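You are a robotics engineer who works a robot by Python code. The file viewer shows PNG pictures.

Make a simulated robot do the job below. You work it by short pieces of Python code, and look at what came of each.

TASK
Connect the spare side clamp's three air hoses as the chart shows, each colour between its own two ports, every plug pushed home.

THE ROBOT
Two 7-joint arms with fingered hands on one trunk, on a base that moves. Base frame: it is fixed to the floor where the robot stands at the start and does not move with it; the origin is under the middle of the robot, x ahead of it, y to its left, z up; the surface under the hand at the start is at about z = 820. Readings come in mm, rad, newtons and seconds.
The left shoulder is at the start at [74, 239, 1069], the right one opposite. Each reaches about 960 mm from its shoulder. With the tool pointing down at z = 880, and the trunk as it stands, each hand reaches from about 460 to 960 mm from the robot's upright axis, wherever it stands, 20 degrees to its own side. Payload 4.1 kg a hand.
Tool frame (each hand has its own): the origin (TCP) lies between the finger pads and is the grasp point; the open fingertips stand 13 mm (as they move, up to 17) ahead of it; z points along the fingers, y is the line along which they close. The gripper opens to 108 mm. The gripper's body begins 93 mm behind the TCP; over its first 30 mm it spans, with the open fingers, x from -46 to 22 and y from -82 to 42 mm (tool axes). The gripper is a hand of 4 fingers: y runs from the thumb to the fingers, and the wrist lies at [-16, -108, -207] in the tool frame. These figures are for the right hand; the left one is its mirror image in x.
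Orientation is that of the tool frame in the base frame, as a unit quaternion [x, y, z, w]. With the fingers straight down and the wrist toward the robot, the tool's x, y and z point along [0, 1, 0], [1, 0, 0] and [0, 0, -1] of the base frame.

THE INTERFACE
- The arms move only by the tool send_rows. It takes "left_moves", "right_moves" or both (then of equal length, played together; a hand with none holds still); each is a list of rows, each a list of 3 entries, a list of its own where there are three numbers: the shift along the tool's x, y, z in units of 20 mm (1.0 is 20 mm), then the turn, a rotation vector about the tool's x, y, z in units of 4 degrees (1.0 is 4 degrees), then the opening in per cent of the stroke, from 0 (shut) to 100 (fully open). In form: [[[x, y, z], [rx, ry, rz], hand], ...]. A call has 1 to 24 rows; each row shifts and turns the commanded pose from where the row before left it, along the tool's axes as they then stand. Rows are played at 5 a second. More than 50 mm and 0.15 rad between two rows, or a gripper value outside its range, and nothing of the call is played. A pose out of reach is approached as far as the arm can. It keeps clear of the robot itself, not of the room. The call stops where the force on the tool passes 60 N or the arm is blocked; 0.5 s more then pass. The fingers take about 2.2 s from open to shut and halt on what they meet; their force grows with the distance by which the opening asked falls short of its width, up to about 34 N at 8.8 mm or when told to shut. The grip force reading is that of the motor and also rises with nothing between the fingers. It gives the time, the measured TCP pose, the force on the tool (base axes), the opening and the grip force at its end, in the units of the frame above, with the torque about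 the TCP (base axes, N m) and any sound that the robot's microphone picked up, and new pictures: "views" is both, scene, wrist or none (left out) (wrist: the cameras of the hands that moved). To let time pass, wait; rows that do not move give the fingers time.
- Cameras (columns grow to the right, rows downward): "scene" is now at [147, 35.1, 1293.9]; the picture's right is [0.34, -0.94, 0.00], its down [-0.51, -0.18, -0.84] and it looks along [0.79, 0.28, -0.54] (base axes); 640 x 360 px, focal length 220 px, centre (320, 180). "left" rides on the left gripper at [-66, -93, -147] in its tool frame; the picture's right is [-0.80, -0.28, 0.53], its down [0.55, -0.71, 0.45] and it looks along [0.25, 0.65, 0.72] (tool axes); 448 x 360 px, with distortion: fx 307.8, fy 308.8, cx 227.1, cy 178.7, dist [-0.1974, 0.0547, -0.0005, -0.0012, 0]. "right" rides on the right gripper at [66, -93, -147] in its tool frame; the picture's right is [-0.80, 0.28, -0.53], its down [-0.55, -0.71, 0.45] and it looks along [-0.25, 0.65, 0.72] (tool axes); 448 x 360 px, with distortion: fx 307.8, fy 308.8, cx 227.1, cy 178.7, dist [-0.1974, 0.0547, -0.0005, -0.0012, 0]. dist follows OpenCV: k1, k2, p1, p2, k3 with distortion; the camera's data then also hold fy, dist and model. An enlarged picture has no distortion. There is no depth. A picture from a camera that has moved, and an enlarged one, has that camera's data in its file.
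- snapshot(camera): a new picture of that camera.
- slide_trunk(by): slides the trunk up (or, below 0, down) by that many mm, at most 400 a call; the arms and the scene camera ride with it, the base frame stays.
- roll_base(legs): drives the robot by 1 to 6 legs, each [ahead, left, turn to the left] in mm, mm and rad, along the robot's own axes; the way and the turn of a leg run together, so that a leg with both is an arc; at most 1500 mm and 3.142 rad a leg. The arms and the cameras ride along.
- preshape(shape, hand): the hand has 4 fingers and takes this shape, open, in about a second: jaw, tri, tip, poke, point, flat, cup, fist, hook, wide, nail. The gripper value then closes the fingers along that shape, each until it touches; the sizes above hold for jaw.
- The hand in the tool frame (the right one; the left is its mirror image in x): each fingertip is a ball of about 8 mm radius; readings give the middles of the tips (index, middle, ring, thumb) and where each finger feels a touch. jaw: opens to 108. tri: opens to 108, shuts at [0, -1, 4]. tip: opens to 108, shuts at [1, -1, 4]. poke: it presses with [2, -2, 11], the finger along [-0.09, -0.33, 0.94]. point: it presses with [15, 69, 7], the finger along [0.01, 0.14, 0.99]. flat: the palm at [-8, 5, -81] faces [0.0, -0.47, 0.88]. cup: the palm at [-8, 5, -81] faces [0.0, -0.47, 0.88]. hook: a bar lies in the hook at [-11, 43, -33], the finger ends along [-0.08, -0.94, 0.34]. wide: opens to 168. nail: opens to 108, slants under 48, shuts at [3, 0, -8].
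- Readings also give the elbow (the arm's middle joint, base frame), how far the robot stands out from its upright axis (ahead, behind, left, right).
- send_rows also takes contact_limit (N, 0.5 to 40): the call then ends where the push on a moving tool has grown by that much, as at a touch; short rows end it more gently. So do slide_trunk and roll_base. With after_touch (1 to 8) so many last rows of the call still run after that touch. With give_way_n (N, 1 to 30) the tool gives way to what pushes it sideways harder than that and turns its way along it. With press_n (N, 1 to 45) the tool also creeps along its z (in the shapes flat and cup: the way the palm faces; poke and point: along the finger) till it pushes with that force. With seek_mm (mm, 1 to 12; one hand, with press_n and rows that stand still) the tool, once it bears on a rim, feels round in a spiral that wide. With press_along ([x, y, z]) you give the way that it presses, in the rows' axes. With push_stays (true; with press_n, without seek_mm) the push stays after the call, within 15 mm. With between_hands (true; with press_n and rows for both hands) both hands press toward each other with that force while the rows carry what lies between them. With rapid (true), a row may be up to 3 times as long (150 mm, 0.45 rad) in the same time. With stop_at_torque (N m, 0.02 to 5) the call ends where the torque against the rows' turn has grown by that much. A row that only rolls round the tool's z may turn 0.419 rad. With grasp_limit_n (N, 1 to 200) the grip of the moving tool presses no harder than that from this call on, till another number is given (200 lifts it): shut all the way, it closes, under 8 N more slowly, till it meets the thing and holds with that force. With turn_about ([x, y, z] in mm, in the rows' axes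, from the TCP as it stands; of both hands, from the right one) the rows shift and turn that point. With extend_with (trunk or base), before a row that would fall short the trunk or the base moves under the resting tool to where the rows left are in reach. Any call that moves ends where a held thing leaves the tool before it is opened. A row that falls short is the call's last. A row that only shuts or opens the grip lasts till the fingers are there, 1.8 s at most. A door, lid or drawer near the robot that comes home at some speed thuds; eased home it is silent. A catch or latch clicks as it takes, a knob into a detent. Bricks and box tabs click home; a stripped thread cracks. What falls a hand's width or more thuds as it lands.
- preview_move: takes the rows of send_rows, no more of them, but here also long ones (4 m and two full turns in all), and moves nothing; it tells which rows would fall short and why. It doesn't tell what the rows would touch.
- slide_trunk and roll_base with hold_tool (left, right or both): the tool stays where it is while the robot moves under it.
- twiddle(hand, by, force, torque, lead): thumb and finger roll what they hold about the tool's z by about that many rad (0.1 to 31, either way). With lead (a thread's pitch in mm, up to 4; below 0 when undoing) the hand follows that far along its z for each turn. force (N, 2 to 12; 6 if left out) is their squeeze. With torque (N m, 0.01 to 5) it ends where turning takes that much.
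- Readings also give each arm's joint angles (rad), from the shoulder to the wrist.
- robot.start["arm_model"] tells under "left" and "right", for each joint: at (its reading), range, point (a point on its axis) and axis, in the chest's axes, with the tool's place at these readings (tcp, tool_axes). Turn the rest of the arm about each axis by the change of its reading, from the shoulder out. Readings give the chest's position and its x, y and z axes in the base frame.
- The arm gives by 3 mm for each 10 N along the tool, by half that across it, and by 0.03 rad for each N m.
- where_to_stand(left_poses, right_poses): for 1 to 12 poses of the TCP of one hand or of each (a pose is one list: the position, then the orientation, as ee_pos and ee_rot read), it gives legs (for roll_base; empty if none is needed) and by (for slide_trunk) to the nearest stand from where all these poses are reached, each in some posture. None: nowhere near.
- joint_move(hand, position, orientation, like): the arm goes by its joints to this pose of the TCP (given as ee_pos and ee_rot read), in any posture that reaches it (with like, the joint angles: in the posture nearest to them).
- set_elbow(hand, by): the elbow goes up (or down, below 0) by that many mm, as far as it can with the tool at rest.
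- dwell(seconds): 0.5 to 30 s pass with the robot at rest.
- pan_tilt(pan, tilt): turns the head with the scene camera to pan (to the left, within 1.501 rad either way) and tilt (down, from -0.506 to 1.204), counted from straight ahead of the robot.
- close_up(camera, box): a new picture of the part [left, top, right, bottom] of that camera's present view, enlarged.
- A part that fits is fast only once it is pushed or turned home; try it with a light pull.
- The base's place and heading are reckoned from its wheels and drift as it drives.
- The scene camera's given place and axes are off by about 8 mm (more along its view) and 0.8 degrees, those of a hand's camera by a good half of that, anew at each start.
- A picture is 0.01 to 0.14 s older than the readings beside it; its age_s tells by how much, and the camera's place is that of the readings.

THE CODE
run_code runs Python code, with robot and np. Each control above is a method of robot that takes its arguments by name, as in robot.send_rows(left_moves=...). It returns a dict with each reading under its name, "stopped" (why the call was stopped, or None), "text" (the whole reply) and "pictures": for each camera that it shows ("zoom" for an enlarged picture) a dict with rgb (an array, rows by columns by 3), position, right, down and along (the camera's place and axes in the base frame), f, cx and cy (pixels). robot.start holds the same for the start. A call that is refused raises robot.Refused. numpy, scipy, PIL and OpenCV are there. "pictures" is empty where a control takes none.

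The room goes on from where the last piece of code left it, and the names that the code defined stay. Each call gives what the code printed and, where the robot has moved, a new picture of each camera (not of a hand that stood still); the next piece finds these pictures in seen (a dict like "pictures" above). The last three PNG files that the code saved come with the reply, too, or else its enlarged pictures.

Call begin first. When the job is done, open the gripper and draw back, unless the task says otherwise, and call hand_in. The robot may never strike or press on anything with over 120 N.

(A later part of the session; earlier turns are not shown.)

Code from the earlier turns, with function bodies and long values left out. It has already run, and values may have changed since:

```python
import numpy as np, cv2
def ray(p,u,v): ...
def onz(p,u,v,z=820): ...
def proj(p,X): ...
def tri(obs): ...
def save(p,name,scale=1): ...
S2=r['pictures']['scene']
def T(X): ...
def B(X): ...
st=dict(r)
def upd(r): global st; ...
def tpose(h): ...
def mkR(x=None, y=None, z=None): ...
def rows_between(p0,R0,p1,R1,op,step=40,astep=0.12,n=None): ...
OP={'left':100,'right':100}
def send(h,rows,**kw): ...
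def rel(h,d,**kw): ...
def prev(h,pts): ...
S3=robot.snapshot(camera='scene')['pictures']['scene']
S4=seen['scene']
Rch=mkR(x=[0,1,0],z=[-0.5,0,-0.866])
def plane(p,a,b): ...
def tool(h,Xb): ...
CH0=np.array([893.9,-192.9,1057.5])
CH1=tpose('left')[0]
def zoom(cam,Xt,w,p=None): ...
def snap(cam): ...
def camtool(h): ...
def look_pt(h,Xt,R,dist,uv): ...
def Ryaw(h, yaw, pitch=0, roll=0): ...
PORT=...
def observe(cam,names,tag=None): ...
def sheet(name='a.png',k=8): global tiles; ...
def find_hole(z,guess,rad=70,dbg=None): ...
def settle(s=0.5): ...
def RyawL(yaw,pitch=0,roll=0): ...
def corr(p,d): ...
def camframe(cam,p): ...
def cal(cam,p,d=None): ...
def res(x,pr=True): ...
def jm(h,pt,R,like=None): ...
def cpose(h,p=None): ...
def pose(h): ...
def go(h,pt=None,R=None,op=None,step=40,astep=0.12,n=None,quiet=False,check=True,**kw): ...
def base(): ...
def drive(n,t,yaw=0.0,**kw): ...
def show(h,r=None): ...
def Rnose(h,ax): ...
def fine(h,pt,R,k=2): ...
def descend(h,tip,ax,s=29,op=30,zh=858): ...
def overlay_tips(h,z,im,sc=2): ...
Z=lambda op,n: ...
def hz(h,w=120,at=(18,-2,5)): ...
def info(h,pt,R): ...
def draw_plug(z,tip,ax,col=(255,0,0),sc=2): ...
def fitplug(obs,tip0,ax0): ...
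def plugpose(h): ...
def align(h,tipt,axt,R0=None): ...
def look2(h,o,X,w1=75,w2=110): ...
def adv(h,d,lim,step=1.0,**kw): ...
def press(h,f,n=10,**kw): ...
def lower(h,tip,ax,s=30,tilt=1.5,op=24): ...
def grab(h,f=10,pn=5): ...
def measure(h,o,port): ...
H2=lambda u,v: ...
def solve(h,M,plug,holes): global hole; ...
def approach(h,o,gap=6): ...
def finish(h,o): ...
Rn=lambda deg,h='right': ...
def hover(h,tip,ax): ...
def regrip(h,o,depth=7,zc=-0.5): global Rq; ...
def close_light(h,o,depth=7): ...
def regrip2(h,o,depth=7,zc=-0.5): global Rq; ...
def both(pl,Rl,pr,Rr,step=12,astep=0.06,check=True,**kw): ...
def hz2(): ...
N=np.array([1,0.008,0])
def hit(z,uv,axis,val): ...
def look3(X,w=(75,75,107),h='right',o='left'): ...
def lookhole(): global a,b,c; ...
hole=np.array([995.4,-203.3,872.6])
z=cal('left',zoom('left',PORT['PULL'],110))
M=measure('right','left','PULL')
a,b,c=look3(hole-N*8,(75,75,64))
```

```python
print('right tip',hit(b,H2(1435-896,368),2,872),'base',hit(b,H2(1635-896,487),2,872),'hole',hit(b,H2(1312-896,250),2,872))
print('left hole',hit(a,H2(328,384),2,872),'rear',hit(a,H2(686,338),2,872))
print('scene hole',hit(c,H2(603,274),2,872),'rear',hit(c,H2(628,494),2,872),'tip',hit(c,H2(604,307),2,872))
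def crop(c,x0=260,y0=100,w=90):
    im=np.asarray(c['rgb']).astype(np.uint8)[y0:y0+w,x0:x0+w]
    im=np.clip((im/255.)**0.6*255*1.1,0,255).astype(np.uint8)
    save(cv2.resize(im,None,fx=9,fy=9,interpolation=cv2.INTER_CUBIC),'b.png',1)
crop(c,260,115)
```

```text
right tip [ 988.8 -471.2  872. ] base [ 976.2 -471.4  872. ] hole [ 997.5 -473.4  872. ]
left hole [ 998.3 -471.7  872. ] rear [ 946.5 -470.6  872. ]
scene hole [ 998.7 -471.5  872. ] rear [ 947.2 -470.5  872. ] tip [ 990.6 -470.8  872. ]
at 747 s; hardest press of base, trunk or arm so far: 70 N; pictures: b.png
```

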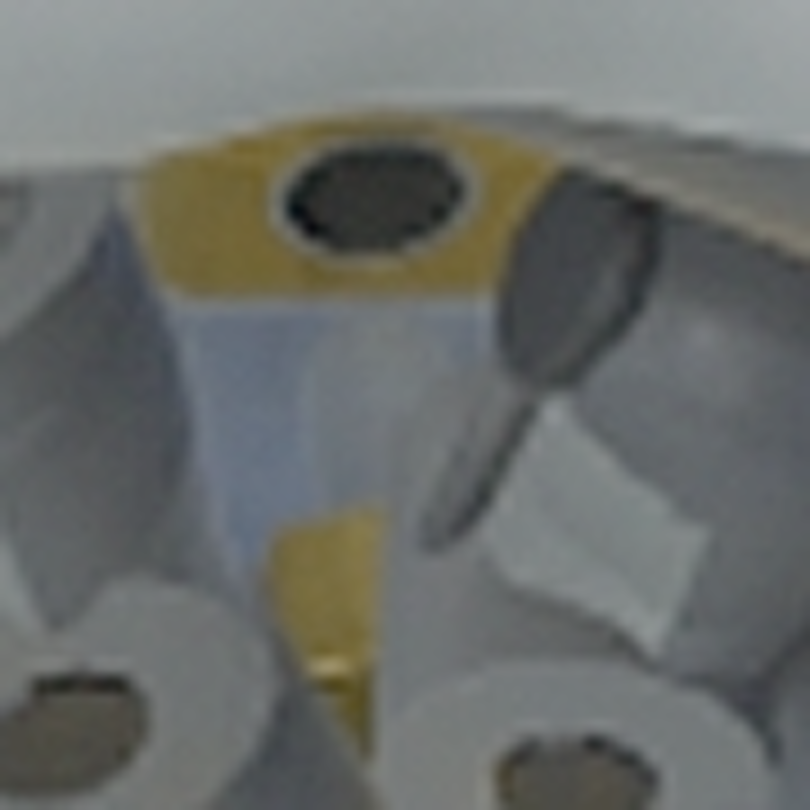

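```python
adv('right',np.array([4.0,-0.8,0]),3,step=2);settle()
adv('right',N*13,4)
a,b,c=look3(hole-N*8,(75,75,64));crop(c,260,100);print(tpose('right')[0])
```

```text
right pos [ 962.3 -471.7  878. ] x [0.999, 0.027, 0.045] y [0.026, -1.0, 0.005] z [0.045, -0.004, -0.999]
   F [ 0.4  0.5 -1.1] M [0.01, 0.01, -0.04] open 9.1 grip 8.6 elbow [ 799.8 -599.8 1282.4] q [1.421, 0.403, -1.834, 1.124, -1.808, 1.536, -0.487] clock 748.6
   > right_touch: [[9.3, 4.8, 5.7], [-10.2, 5.3, 5.4], -, [0.1, -6.8, 4.8]]
   > right joints allow a turn about the tool's z of: [3.665, -3.665]
   tip-hole [-4.5  0.   0.1] ax [1.0, 0.015, 0.005]
right pos [ 972.7 -472.2  879.6] x [0.999, 0.027, 0.045] y [0.027, -1.0, 0.006] z [0.045, -0.004, -0.999]
   F [-1.6 -0.5 -0.2] M [0.01, 0.02, 0.01] open 8.9 grip 9.1 elbow [ 798.7 -598.  1279.9] q [1.421, 0.389, -1.831, 1.075, -1.806, 1.532, -0.524] clock 752.5
   STOPPED stopped in row 14 (right hand): the force on the tool changed by as much as was asked; the commanded pose now 
   > right_touch: [[9.4, 5.1, 6.2], [-9.1, 5.6, 4.7], -, [-0.1, -7.0, 6.1]]
   > right joints allow a turn about the tool's z of: [3.665, -3.665]
   tip-hole [ 5.9 -0.4  1.8] ax [1.0, 0.016, 0.005]
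[ 972.7 -472.2  879.6]
at 752 s; hardest press of base, trunk or arm so far: 70 N; pictures: scene, right, a.png, b.png
```

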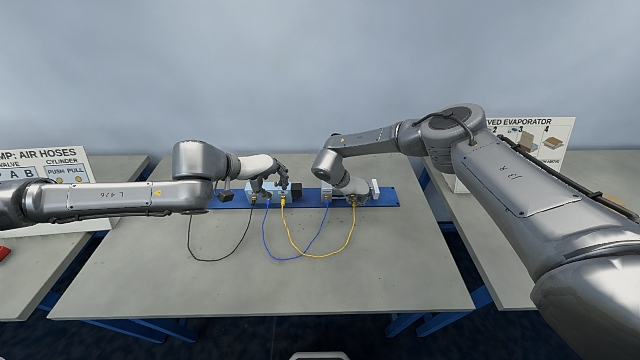

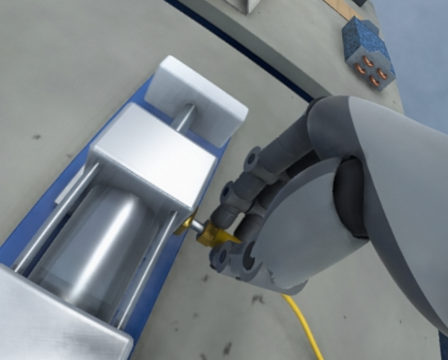

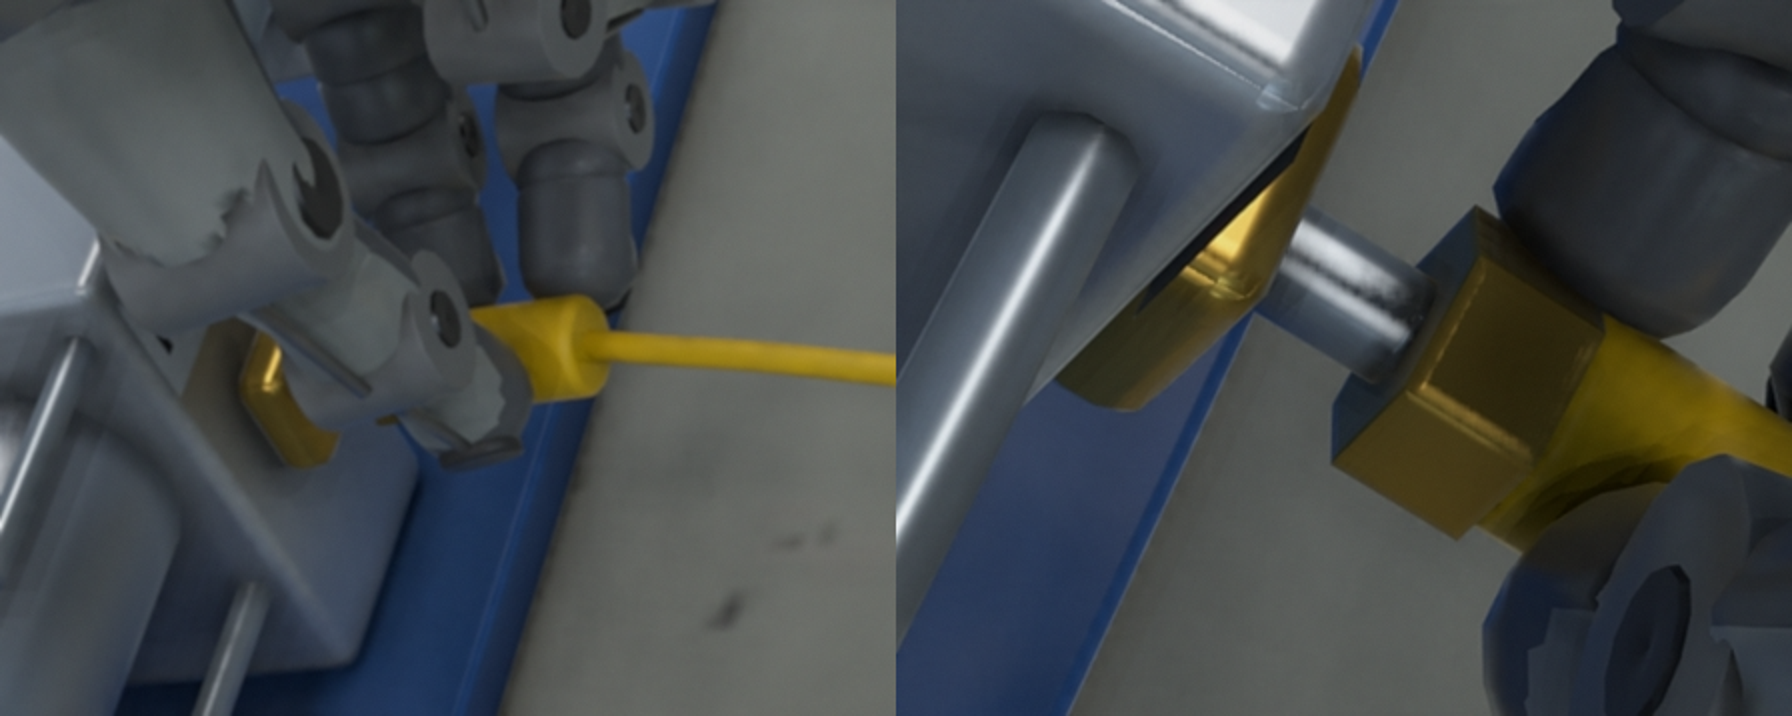

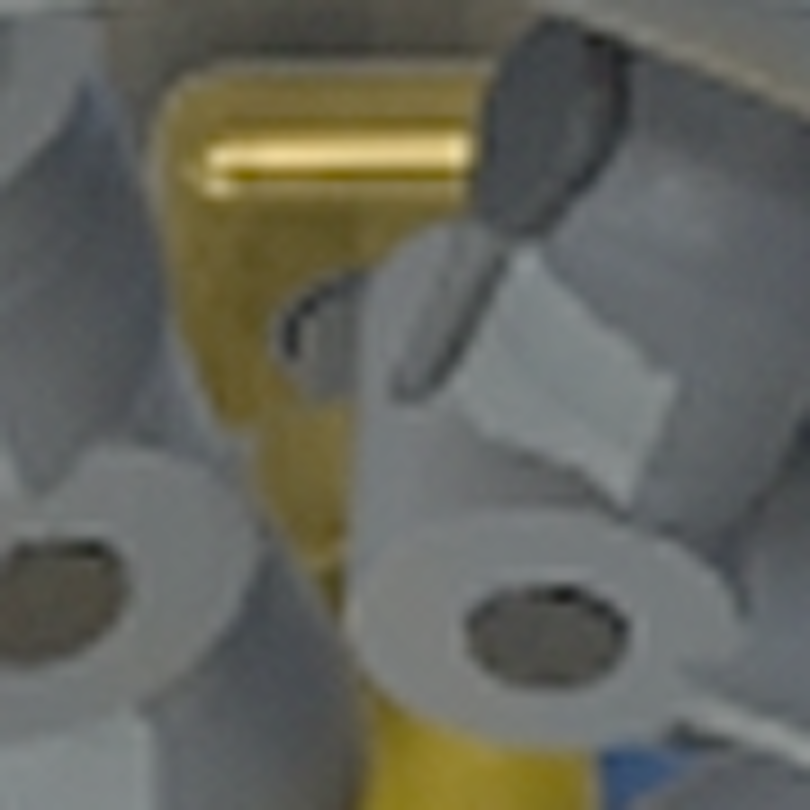

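```python
print('rear',hit(a,H2(588,347),2,872))
adv('right',N*5.5,7)
a,b,c=look3(hole-N*8,(75,75,64));print(tpose('right')[0])
```

```text
rear [ 959.8 -470.7  872. ]
right pos [ 976.2 -471.5  878.5] x [0.999, 0.027, 0.043] y [0.027, -1.0, 0.006] z [0.043, -0.005, -0.999]
   F [-5.6  0.   1.4] M [-0.01, 0.01, 0.02] open 8.9 grip 9.7 elbow [ 800.3 -596.3 1279.1] q [1.419, 0.384, -1.829, 1.052, -1.805, 1.531, -0.543] clock 754.2
   > right_touch: [[10.1, 4.9, 6.3], [-9.1, 3.3, 6.1], -, [0.4, -6.5, 4.3]]
   > right joints allow a turn about the tool's z of: [3.665, -3.665]
   tip-hole [9.4 0.2 0.6] ax [1.0, 0.016, 0.003]
[ 976.2 -471.5  878.5]
at 754 s; hardest press of base, trunk or arm so far: 70 N; pictures: scene, right, a.png, b.png
```

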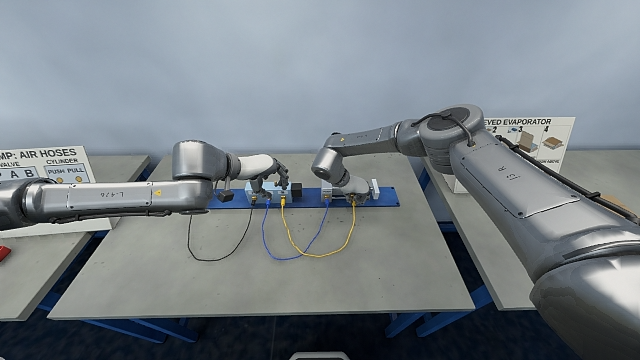

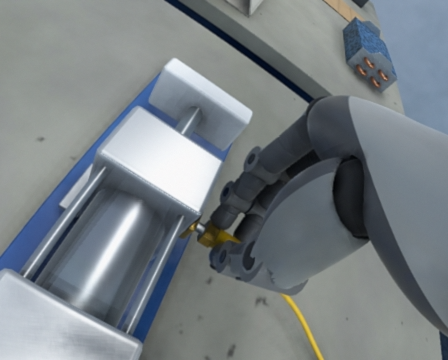

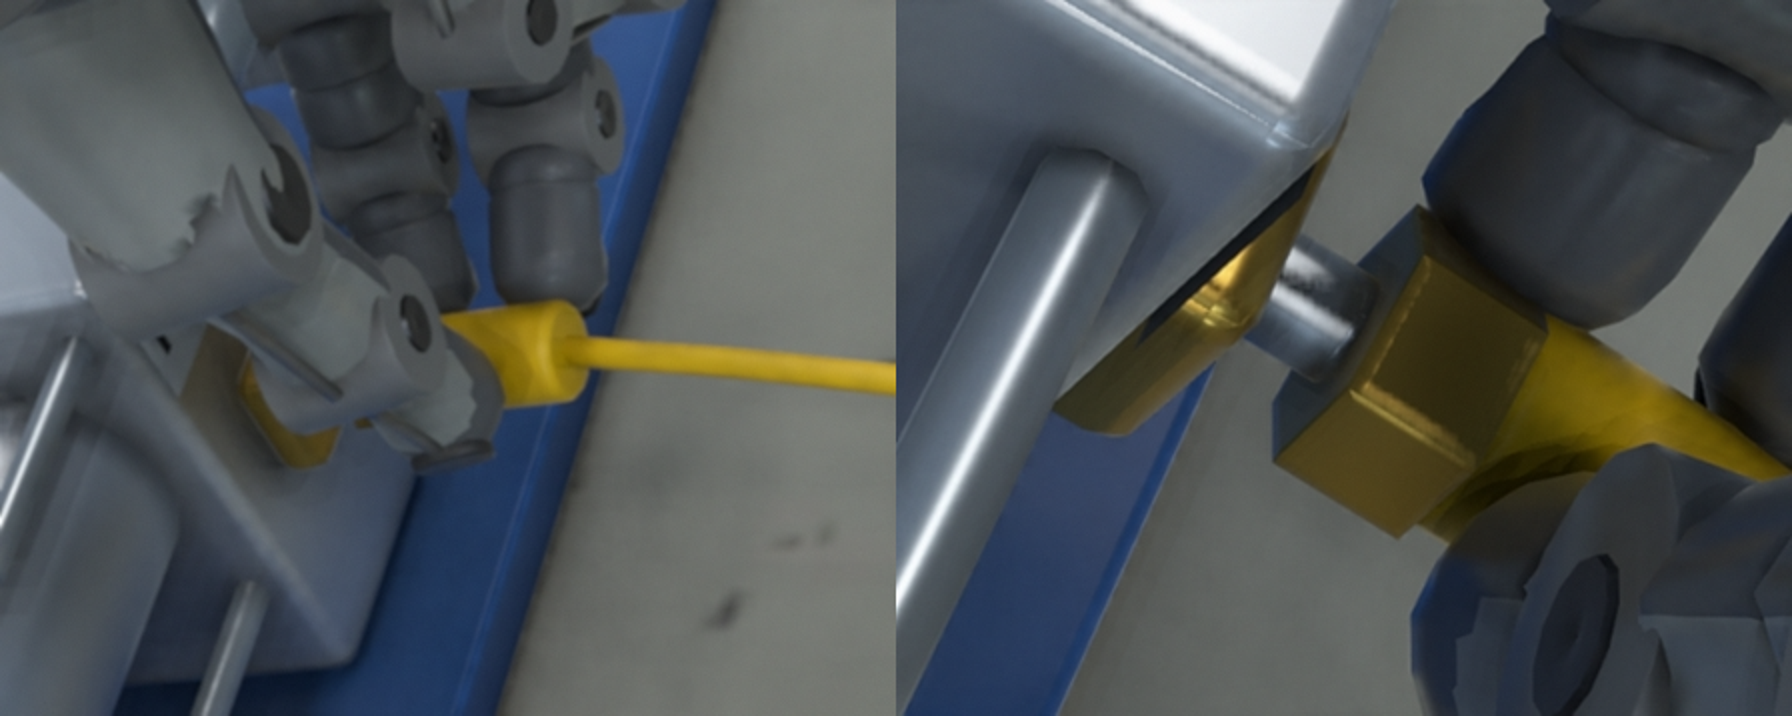

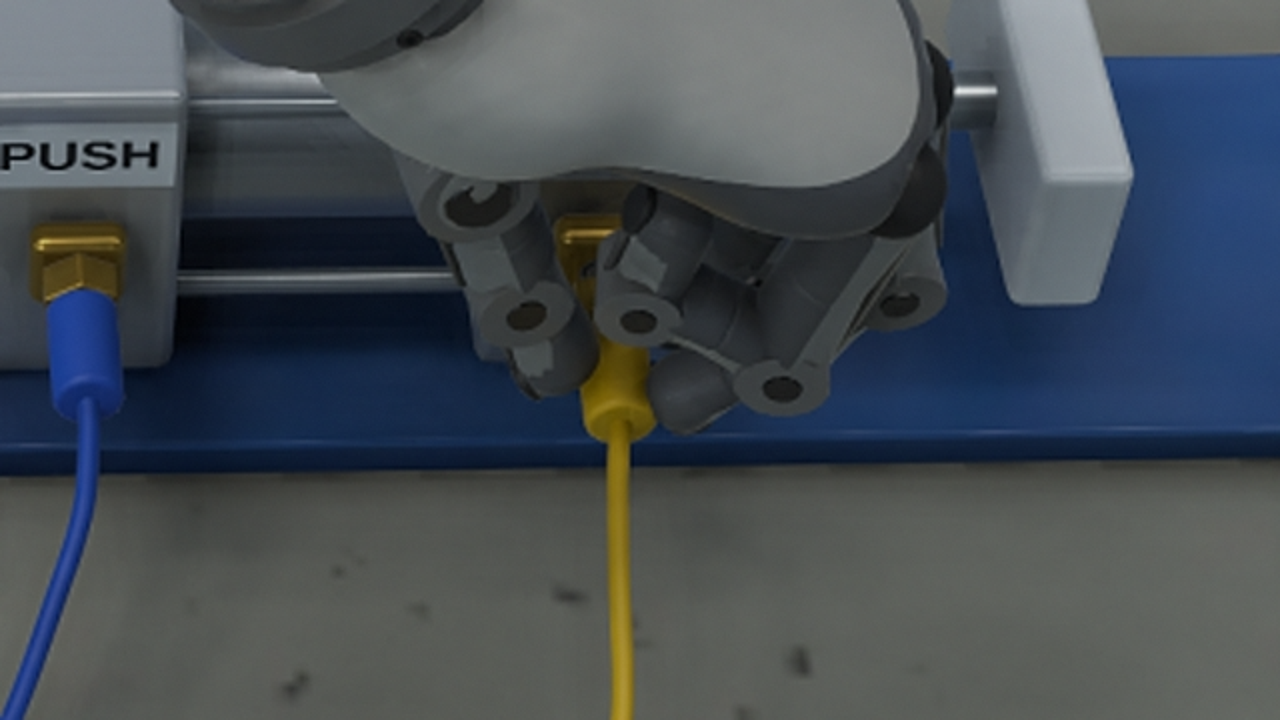

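```python
print('rear',hit(a,H2(568,351),2,872),'PUSH rear',hit(c,H2(88,402),2,872),'rear s',hit(c,H2(619,424),2,872))
r=send('right',Z(20,2));OP['right']=20;r=settle();show('right',r)
hole=np.array([998.4,-471.0,872.6])
a,b=regrip2('right','left',7,zc=-2.0)
```

```text
rear [ 962.3 -470.4  872. ] PUSH rear [ 968.2 -372.5  872. ] rear s [ 962.8 -470.7  872. ]
right pos [ 976.  -471.6  878.7] x [0.999, 0.027, 0.046] y [0.027, -1.0, 0.006] z [0.046, -0.004, -0.999]
   F [0.2 0.8 0. ] M [0.02, 0.0, 0.03] open 21.1 grip 0.1 elbow [ 800.6 -596.1 1280.7] q [1.421, 0.386, -1.829, 1.061, -1.806, 1.531, -0.534] clock 757.0
   > right_mean force: [0.07, -0.03, 0.14]
err [ 2.3  0.9 -0.1]
right pos [ 975.7 -471.1  870.4] x [1.0, -0.015, -0.002] y [-0.015, -1.0, -0.005] z [-0.001, 0.005, -1.0]
   F [-0.2  0.2  0.1] M [-0.01, -0.02, 0.0] open 21.1 grip 0.1 elbow [ 799.7 -589.1 1268.1] q [1.396, 0.365, -1.813, 0.979, -1.77, 1.546, -0.585] clock 759.6
   > right joints allow a turn about the tool's z of: [1.222, -3.665]
   tip-hole [ 8.5 -0.1 -8.7] ax [0.999, -0.026, -0.041]
right pos [ 975.7 -470.7  870.2] x [1.0, -0.014, -0.002] y [-0.014, -1.0, -0.005] z [-0.002, 0.005, -1.0]
   F [-1.3  1.3 -0.4] M [0.08, 0.01, 0.03] open 9.4 grip 12.3 elbow [ 799.7 -589.1 1268.1] q [1.395, 0.363, -1.813, 0.979, -1.77, 1.546, -0.586] clock 761.5
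   > right_mean force: [-0.43, 0.17, 0.13]
   > right_touch: [[9.1, 5.9, 1.6], [-10.1, 6.5, 1.8], -, [-0.4, -6.6, 0.9]]
   > right joints allow a turn about the tool's z of: [1.222, -3.665]
[[8.6, 10.2, 3.6], [-9.9, 10.6, 2.6], [-27.3, -7.4, -69.4], [0.2, -12.6, 3.5]]
(array([29.7, -0.2, -2.5]), array([ 1., -0., -0.]))
at 762 s; hardest press of base, trunk or arm so far: 70 N; pictures: scene, right, a.png
```

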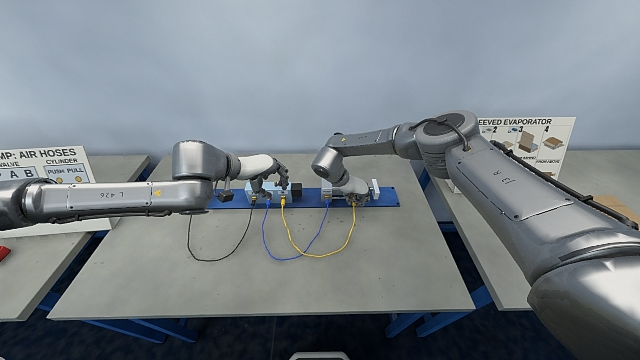

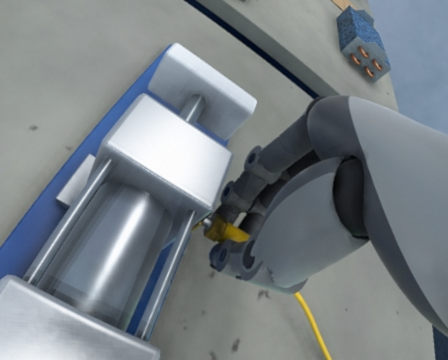

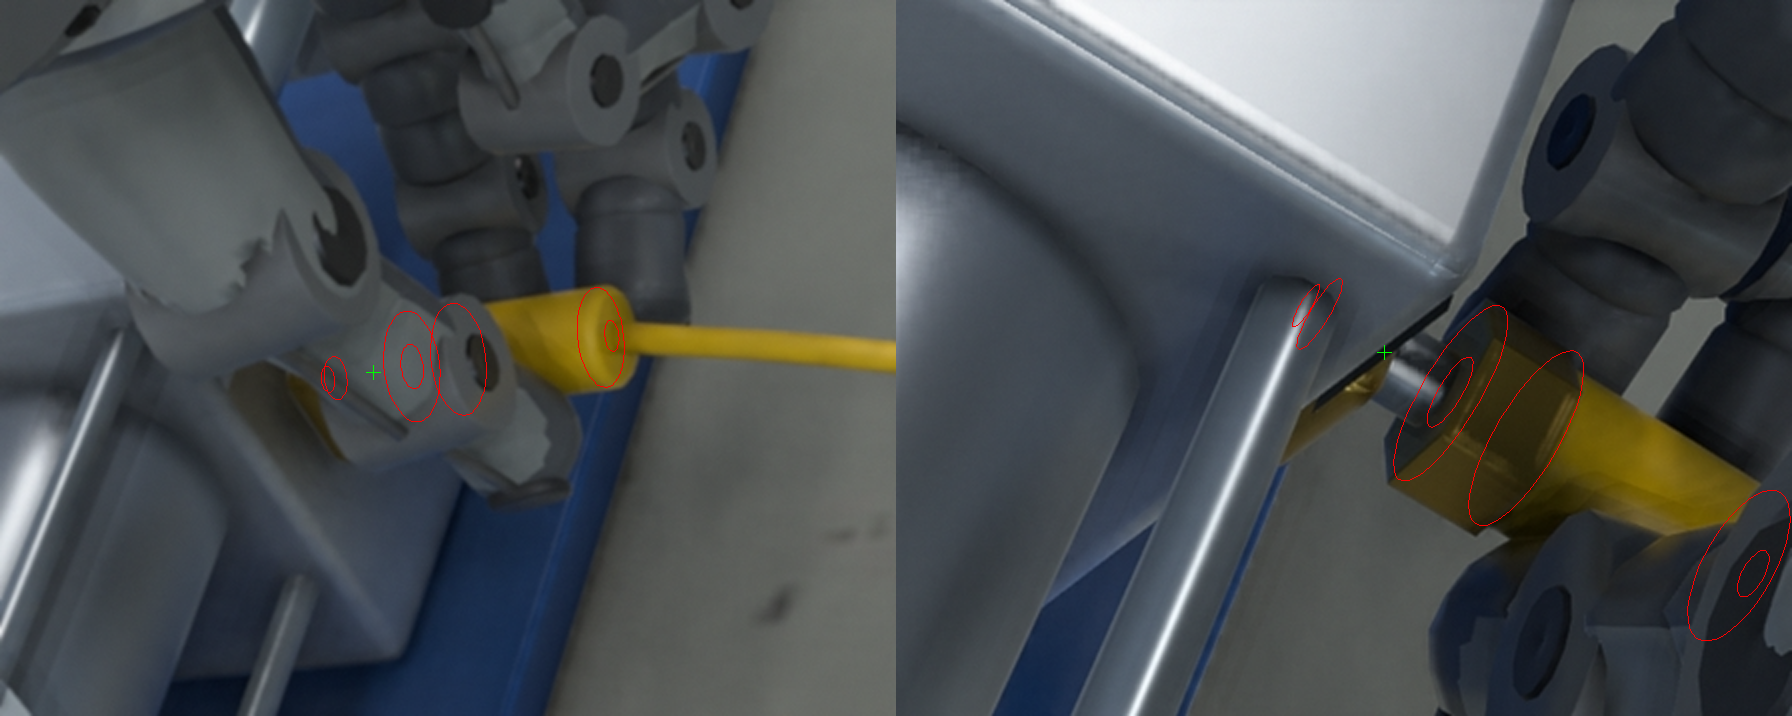

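```python
r=send('right',Z(0,3),grasp_limit_n=25);show('right',r)
r=adv('right',N*14.5,28)
a,b=look2('right','left',hole)
```

```text
right pos [ 976.8 -470.7  869.6] x [1.0, -0.01, -0.002] y [-0.01, -1.0, -0.005] z [-0.002, 0.005, -1.0]
   F [-0.6  2.8  0.1] M [0.02, 0.02, 0.06] open 8.4 grip 24.8 elbow [ 799.7 -589.1 1268.1] q [1.396, 0.365, -1.813, 0.981, -1.77, 1.545, -0.586] clock 762.6
   > right_mean force: [-1.38, 1.45, 0.01]
   > right_touch: [[9.1, 6.6, 0.7], [-10.3, 5.9, 0.3], -, [1.5, -7.3, 0.5]]
   > right joints allow a turn about the tool's z of: [1.222, -3.665]
right pos [ 983.9 -471.4  867.6] x [1.0, -0.012, -0.01] y [-0.013, -1.0, -0.004] z [-0.01, 0.004, -1.0]
   F [-17.5   0.3   0.6] M [-0.02, -0.03, 0.04] open 7.8 grip 24.9 elbow [ 798.1 -580.6 1259.2] q [1.388, 0.342, -1.812, 0.913, -1.766, 1.541, -0.634] clock 766.1
   > right_touch: [[9.6, 5.7, -1.3], [-11.3, 5.0, 0.0], -, [1.1, -6.9, -1.0]]
   > right joints allow a turn about the tool's z of: [0.873, -3.665]
   > heard: snap
   tip-hole [15.2 -0.6 -2.9] ax [1.0, 0.009, -0.008]
at 766 s; hardest press of base, trunk or arm so far: 70 N; pictures: scene, right, a.png
```

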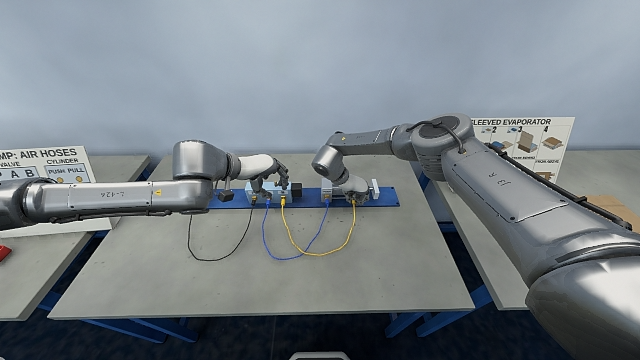

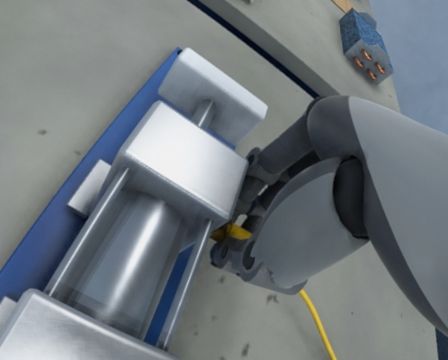

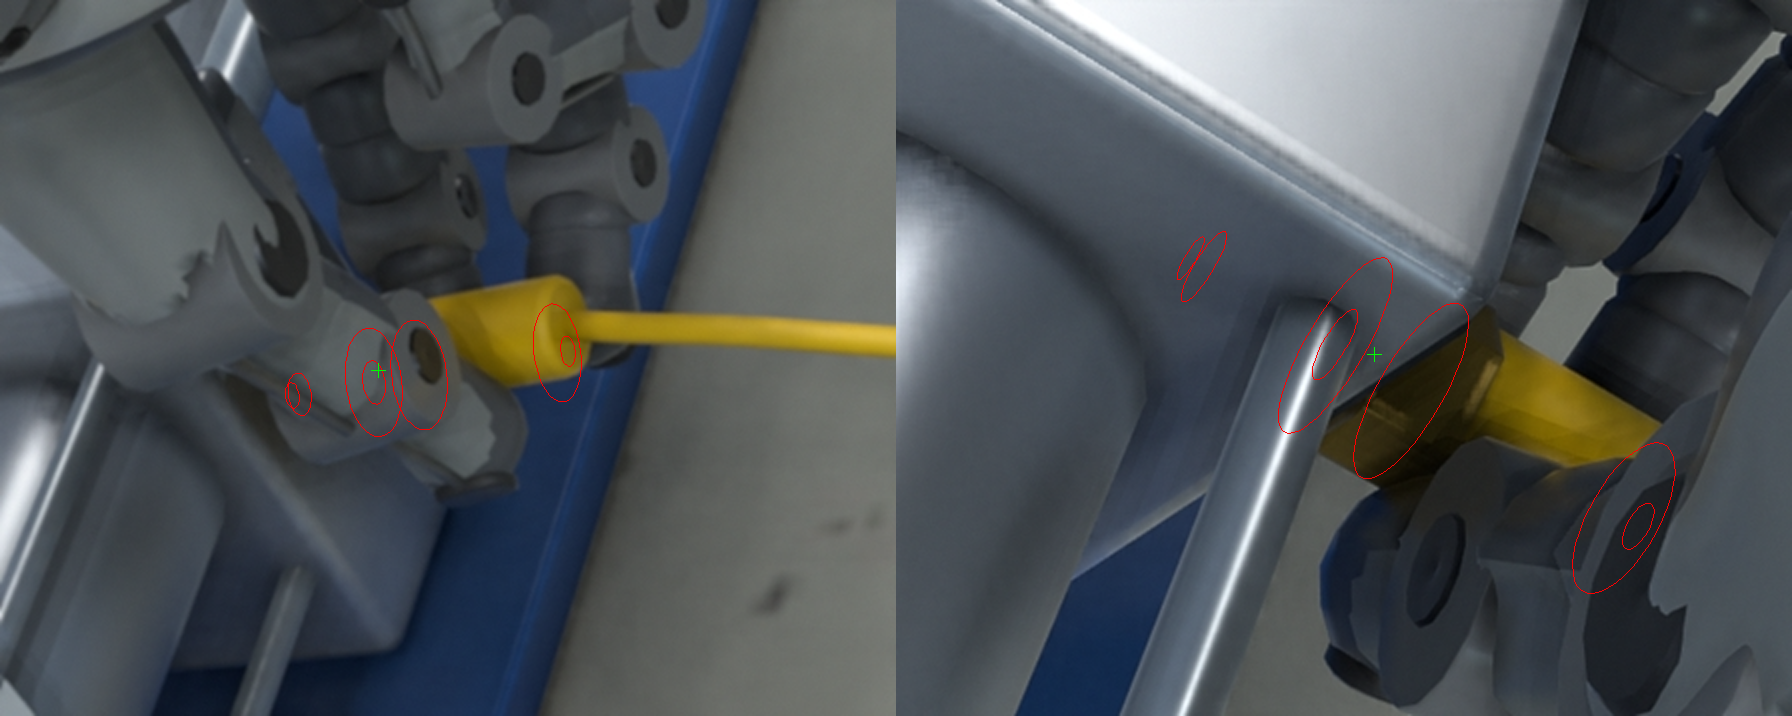

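```python
finish('right','left')
```

```text
right pos [ 983.5 -471.6  867.3] x [1.0, -0.013, -0.003] y [-0.013, -1.0, -0.004] z [-0.003, 0.004, -1.0]
   F [-2.5  1.8 -1.2] M [0.01, 0.05, 0.02] open 7.6 grip 25.0 elbow [ 799.2 -585.1 1263.3] q [1.393, 0.353, -1.813, 0.942, -1.77, 1.541, -0.611] clock 767.8
   > right_touch: [[10.2, 5.9, -1.6], [-11.0, 5.5, 0.6], -, [1.0, -7.1, -1.1]]
   > right joints allow a turn about the tool's z of: [1.047, -3.665]
   tip-hole [14.8 -0.8 -2.9] ax [1.0, 0.009, -0.001]
right pos [ 982.5 -470.7  870.2] x [1.0, -0.014, -0.004] y [-0.014, -1.0, -0.005] z [-0.004, 0.005, -1.0]
   F [ 4.2  2.  -2.3] M [-0.01, 0.05, 0.06] open 7.6 grip 24.8 elbow [ 800.  -584.9 1266.9] q [1.395, 0.356, -1.813, 0.953, -1.77, 1.543, -0.602] clock 768.9
   > right_touch: [[9.9, 6.5, -1.0], [-10.6, 4.3, 0.2], -, [0.9, -7.3, -0.4]]
   > right joints allow a turn about the tool's z of: [1.047, -3.665]
   tip-hole [13.8  0.   0. ] ax [1.0, 0.008, -0.002]
pull [ 3.5  1.7 -2.6]
right pos [ 982.8 -470.3  868.9] x [1.0, -0.011, -0.0] y [-0.011, -1.0, -0.006] z [-0.0, 0.006, -1.0]
   F [ 7.7  1.1 -0.3] M [0.01, -0.01, 0.04] open 7.1 grip 24.9 elbow [ 796.1 -588.1 1265.9] q [1.395, 0.358, -1.813, 0.96, -1.772, 1.543, -0.595] clock 770.8
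   > right_touch: [[9.4, 6.4, -0.6], [-11.3, 5.7, -0.3], -, [0.3, -5.6, -0.6]]
   > right joints allow a turn about the tool's z of: [1.047, -3.665]
   tip-hole [14.1  0.5 -1.2] ax [1.0, 0.011, 0.002]
pull [ 7.2  2.  -0.6]
right pos [ 983.2 -470.5  868.8] x [1.0, -0.01, -0.002] y [-0.01, -1.0, -0.007] z [-0.002, 0.007, -1.0]
   F [ 2.8  2.4 -0.7] M [0.01, 0.01, 0.07] open 7.5 grip 24.9 elbow [ 797.9 -585.1 1266.2] q [1.395, 0.356, -1.813, 0.953, -1.77, 1.541, -0.602] clock 772.7
   > right_touch: [[9.2, 5.7, 0.3], [-11.0, 5.8, 0.1], -, [0.8, -6.1, -1.1]]
   > right joints allow a turn about the tool's z of: [1.047, -3.665]
   tip-hole [14.5  0.3 -1.3] ax [1.0, 0.012, 0.0]
at 779 s; hardest press of base, trunk or arm so far: 70 N; pictures: scene, right, a.png
```

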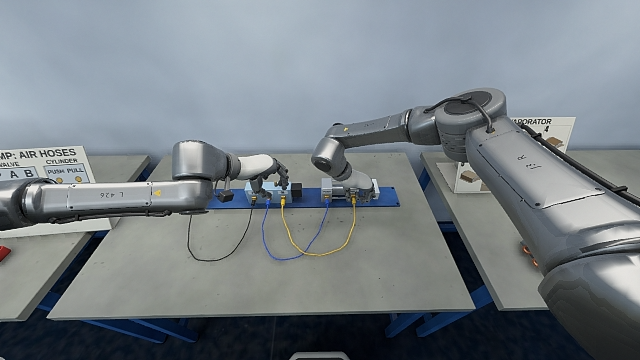

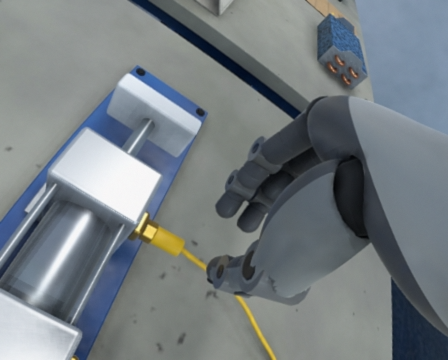

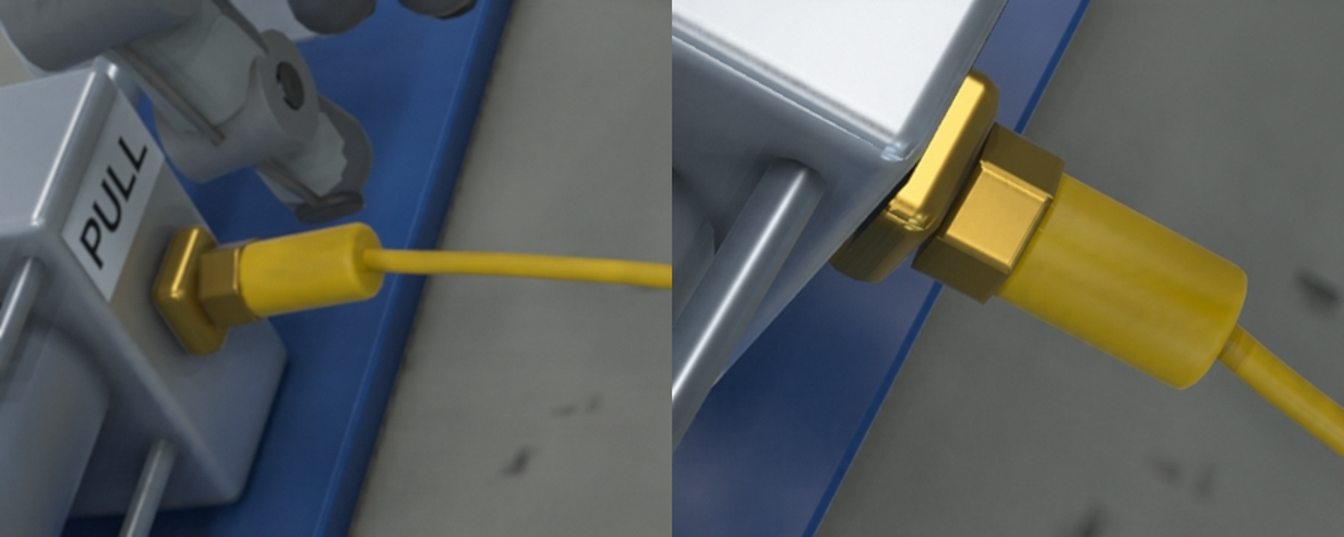

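```python
go('right',[850,-520,1020],step=20,op=30,quiet=True)
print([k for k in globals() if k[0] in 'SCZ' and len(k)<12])
for nm in ['S2','S3','S4']:
    v=globals()[nm];print(nm,T(v['position']),T(v['along']),v['rgb'].shape)
save(np.vstack([np.hstack([S2['rgb'],S3['rgb']]),np.hstack([S4['rgb'],robot.start['pictures']['scene']['rgb']])]),'a.png',1.4)
import os;print(sorted(os.listdir('.')))
```

```text
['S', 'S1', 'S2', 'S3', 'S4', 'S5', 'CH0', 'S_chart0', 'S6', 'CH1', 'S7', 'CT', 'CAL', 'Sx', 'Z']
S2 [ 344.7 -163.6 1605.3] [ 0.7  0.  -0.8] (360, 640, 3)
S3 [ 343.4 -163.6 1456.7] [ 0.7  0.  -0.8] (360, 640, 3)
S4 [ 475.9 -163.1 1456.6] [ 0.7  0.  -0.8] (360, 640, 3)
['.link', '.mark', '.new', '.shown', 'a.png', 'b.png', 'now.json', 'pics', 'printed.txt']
at 781 s; hardest press of base, trunk or arm so far: 70 N; pictures: scene, right, a.png
```

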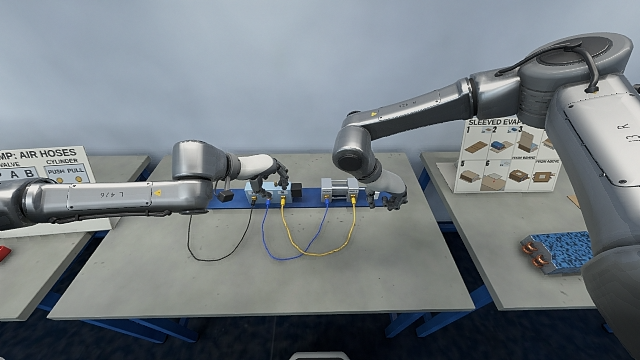

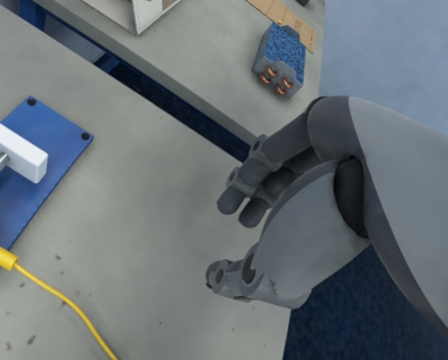

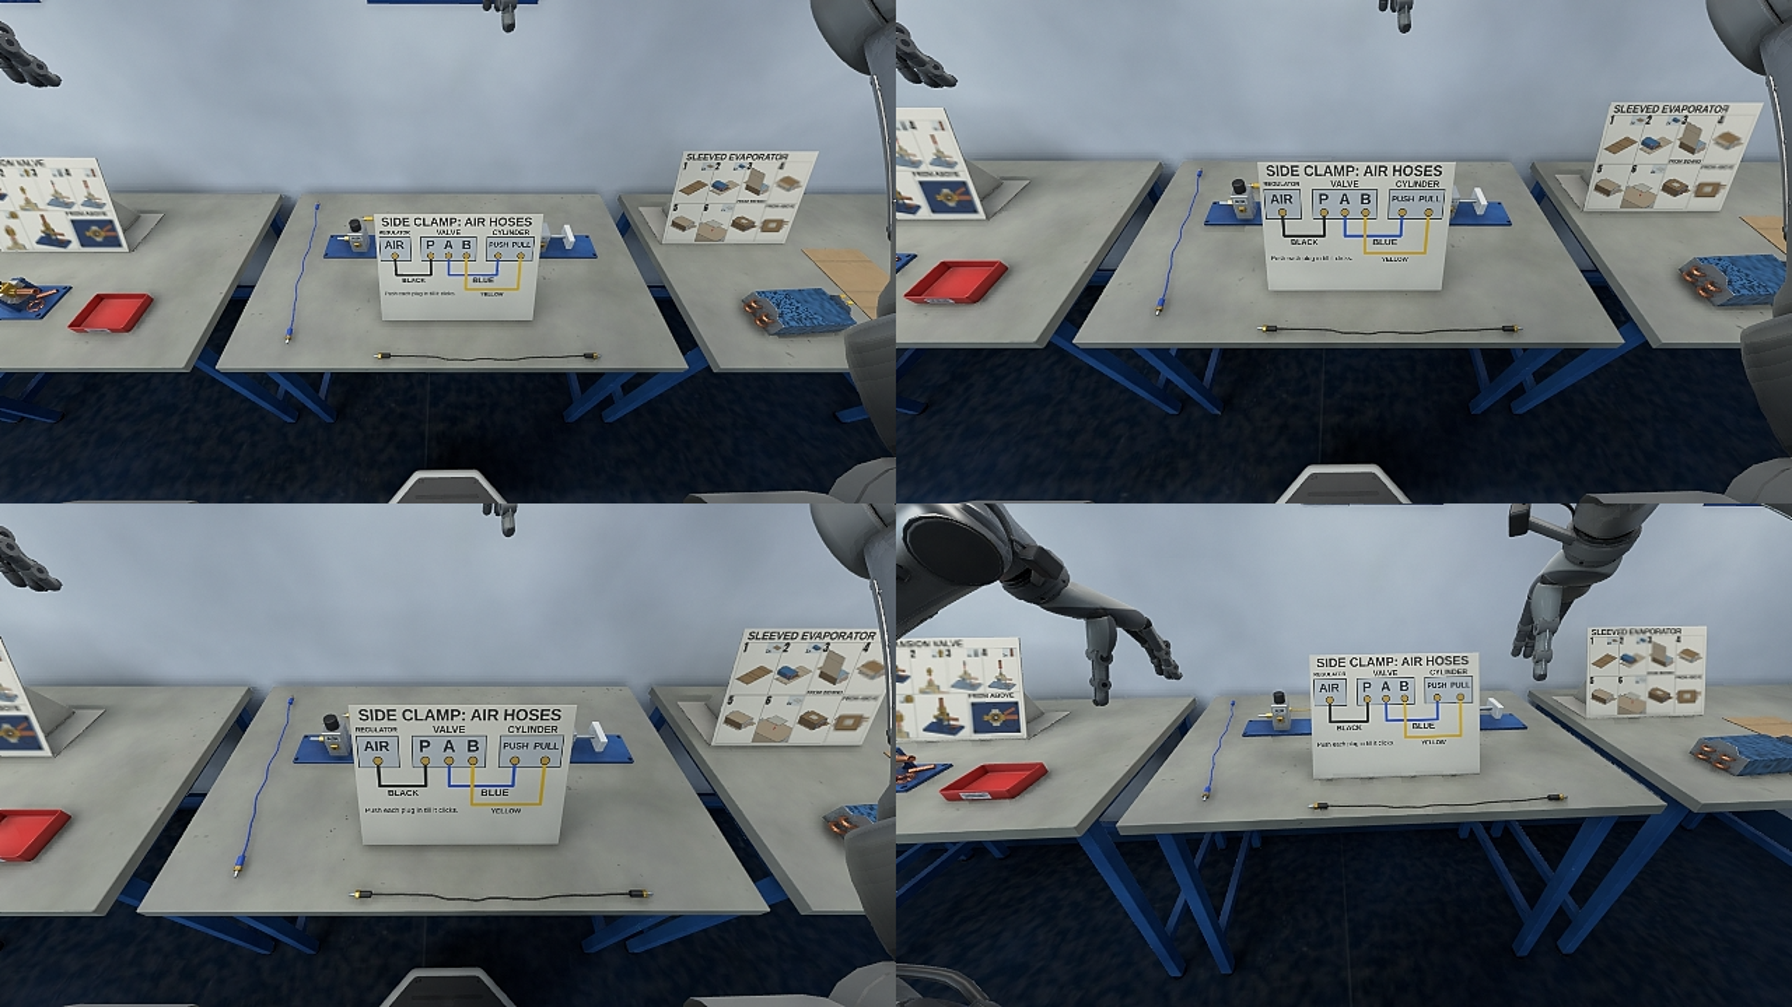

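```python
print(CH0,CH1,base(),T(st['chest position']),st['left_joint angles'])
bb=base();pt=np.array([bb[0]+700,bb[1]+340,1210])
p0,R0=pose('left');print(np.degrees((R0.inv()*Rch).magnitude()))
print(robot.preview_move(left_moves=rows_between(p0,R0,B(pt),Rch,70,n=10))['text'])
```

```text
[ 893.9 -192.9 1057.5] [1019.1  634.9 1057. ] [ 328.  -338.9    0. ] [ 336.4 -339.9 1322.8] [0.948, 1.189, -1.295, 2.293, 0.625, -0.642, 0.792]
64.42904610030268
every row is in reach
left fingertips at the last pose, as now bent (base frame): [[967.0, 392.0, 1193.0], [959.0, 410.0, 1194.0], [958.0, 428.0, 1265.0], [926.0, 386.0, 1218.0]]
at 781 s; hardest press of base, trunk or arm so far: 70 N; pictures: scene
```

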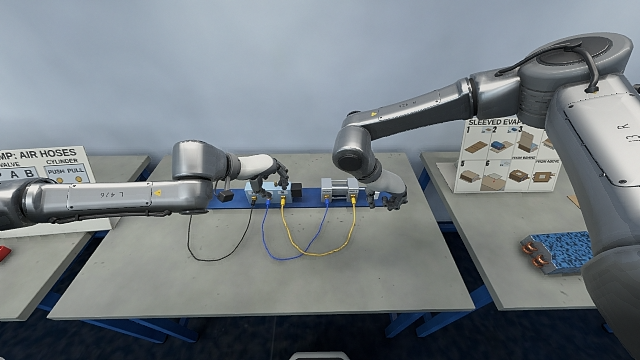

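```python
go('right',[800,-660,1120],step=25)
r=upd(robot.preshape(shape='jaw',hand='left'));OP['left']=100
r=send('left',Z(70,3),grasp_limit_n=200);OP['left']=70
go('left',[900,-180,1150],step=25,quiet=True)
go('left',pt,Rch,step=25,astep=0.08)
SH=cal('scene',robot.snapshot(camera='scene')['pictures']['scene'])
zH=cal('scene',zoom('scene',[880,-180,830],260));save(zH,'a.png',2)
```

```text
right pos [ 799.5 -659.9 1121.5] x [1.0, -0.012, -0.0] y [-0.012, -1.0, -0.006] z [-0.0, 0.006, -1.0]
   F [-0.3  0.1  0.3] M [-0.01, -0.01, -0.01] open 32.2 grip 0.0 elbow [ 674.4 -839.3 1462.8] q [1.724, 1.232, -1.765, 2.086, -1.66, 1.777, -0.421] clock 783.3
   > right joints allow a turn about the tool's z of: [4.014, -2.094]
left pos [1029.2    1.6 1210.4] x [-0.0, 1.0, 0.002] y [0.865, 0.001, -0.502] z [-0.502, 0.002, -0.865]
   F [ 0.3 -0.2 -0.6] M [-0.01, -0.03, 0.0] open 75.9 grip 0.0 elbow [ 708.9  129.6 1422.7] q [1.616, 1.105, -1.391, 1.396, 1.738, -1.513, 0.623] clock 791.4
   > left joints allow a turn about the tool's z of: [1.222, -1.745]
at 791 s; hardest press of base, trunk or arm so far: 70 N; pictures: scene, right, left, a.png
```

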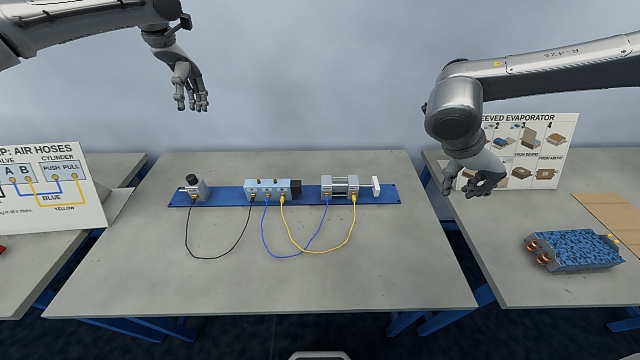

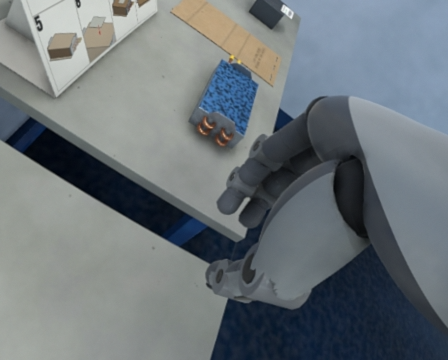

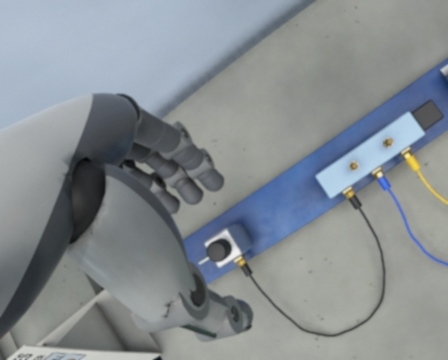

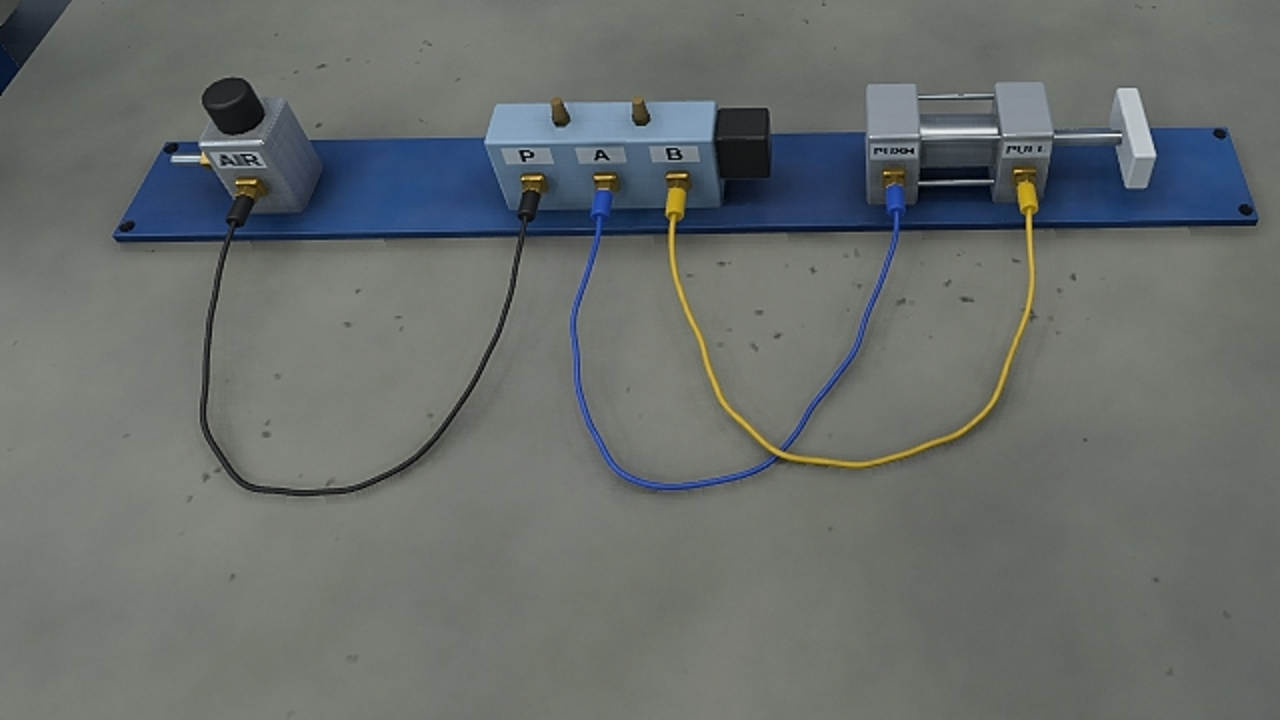

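```python
S4c=cal('scene',S4)
im=np.asarray(S4['rgb']).astype(np.uint8)[130:270,190:470];save(cv2.resize(im,None,fx=6,fy=6,interpolation=cv2.INTER_CUBIC),'a.png',1)
for nm,uv,zz in [('plate L',(114,236),829),('plate R',(1258,220),829),('black apex',(300,493),823),('blue apex',(670,488),823),('yellow apex',(850,465),824)]:
    print(nm,T(onz(zH,*H2(*uv),zz)))
r=drive(332,294)
z=cal('scene',zoom('scene',[1000,635,950],260));save(z,'b.png',2)
```

```text
plate L [981.1 237.9 829. ]
plate R [ 993.4 -661.6  829. ]
black apex [775.9  22.9 823. ]
blue apex [ 778.2 -219.2  823. ]
yellow apex [ 793.  -337.7  824. ]
base [337.312, 277.266, -0.008] None chest [ 342.1  278.3 1306.4]
at 795 s; hardest press of base, trunk or arm so far: 70 N; pictures: scene, right, left, a.png, b.png
```

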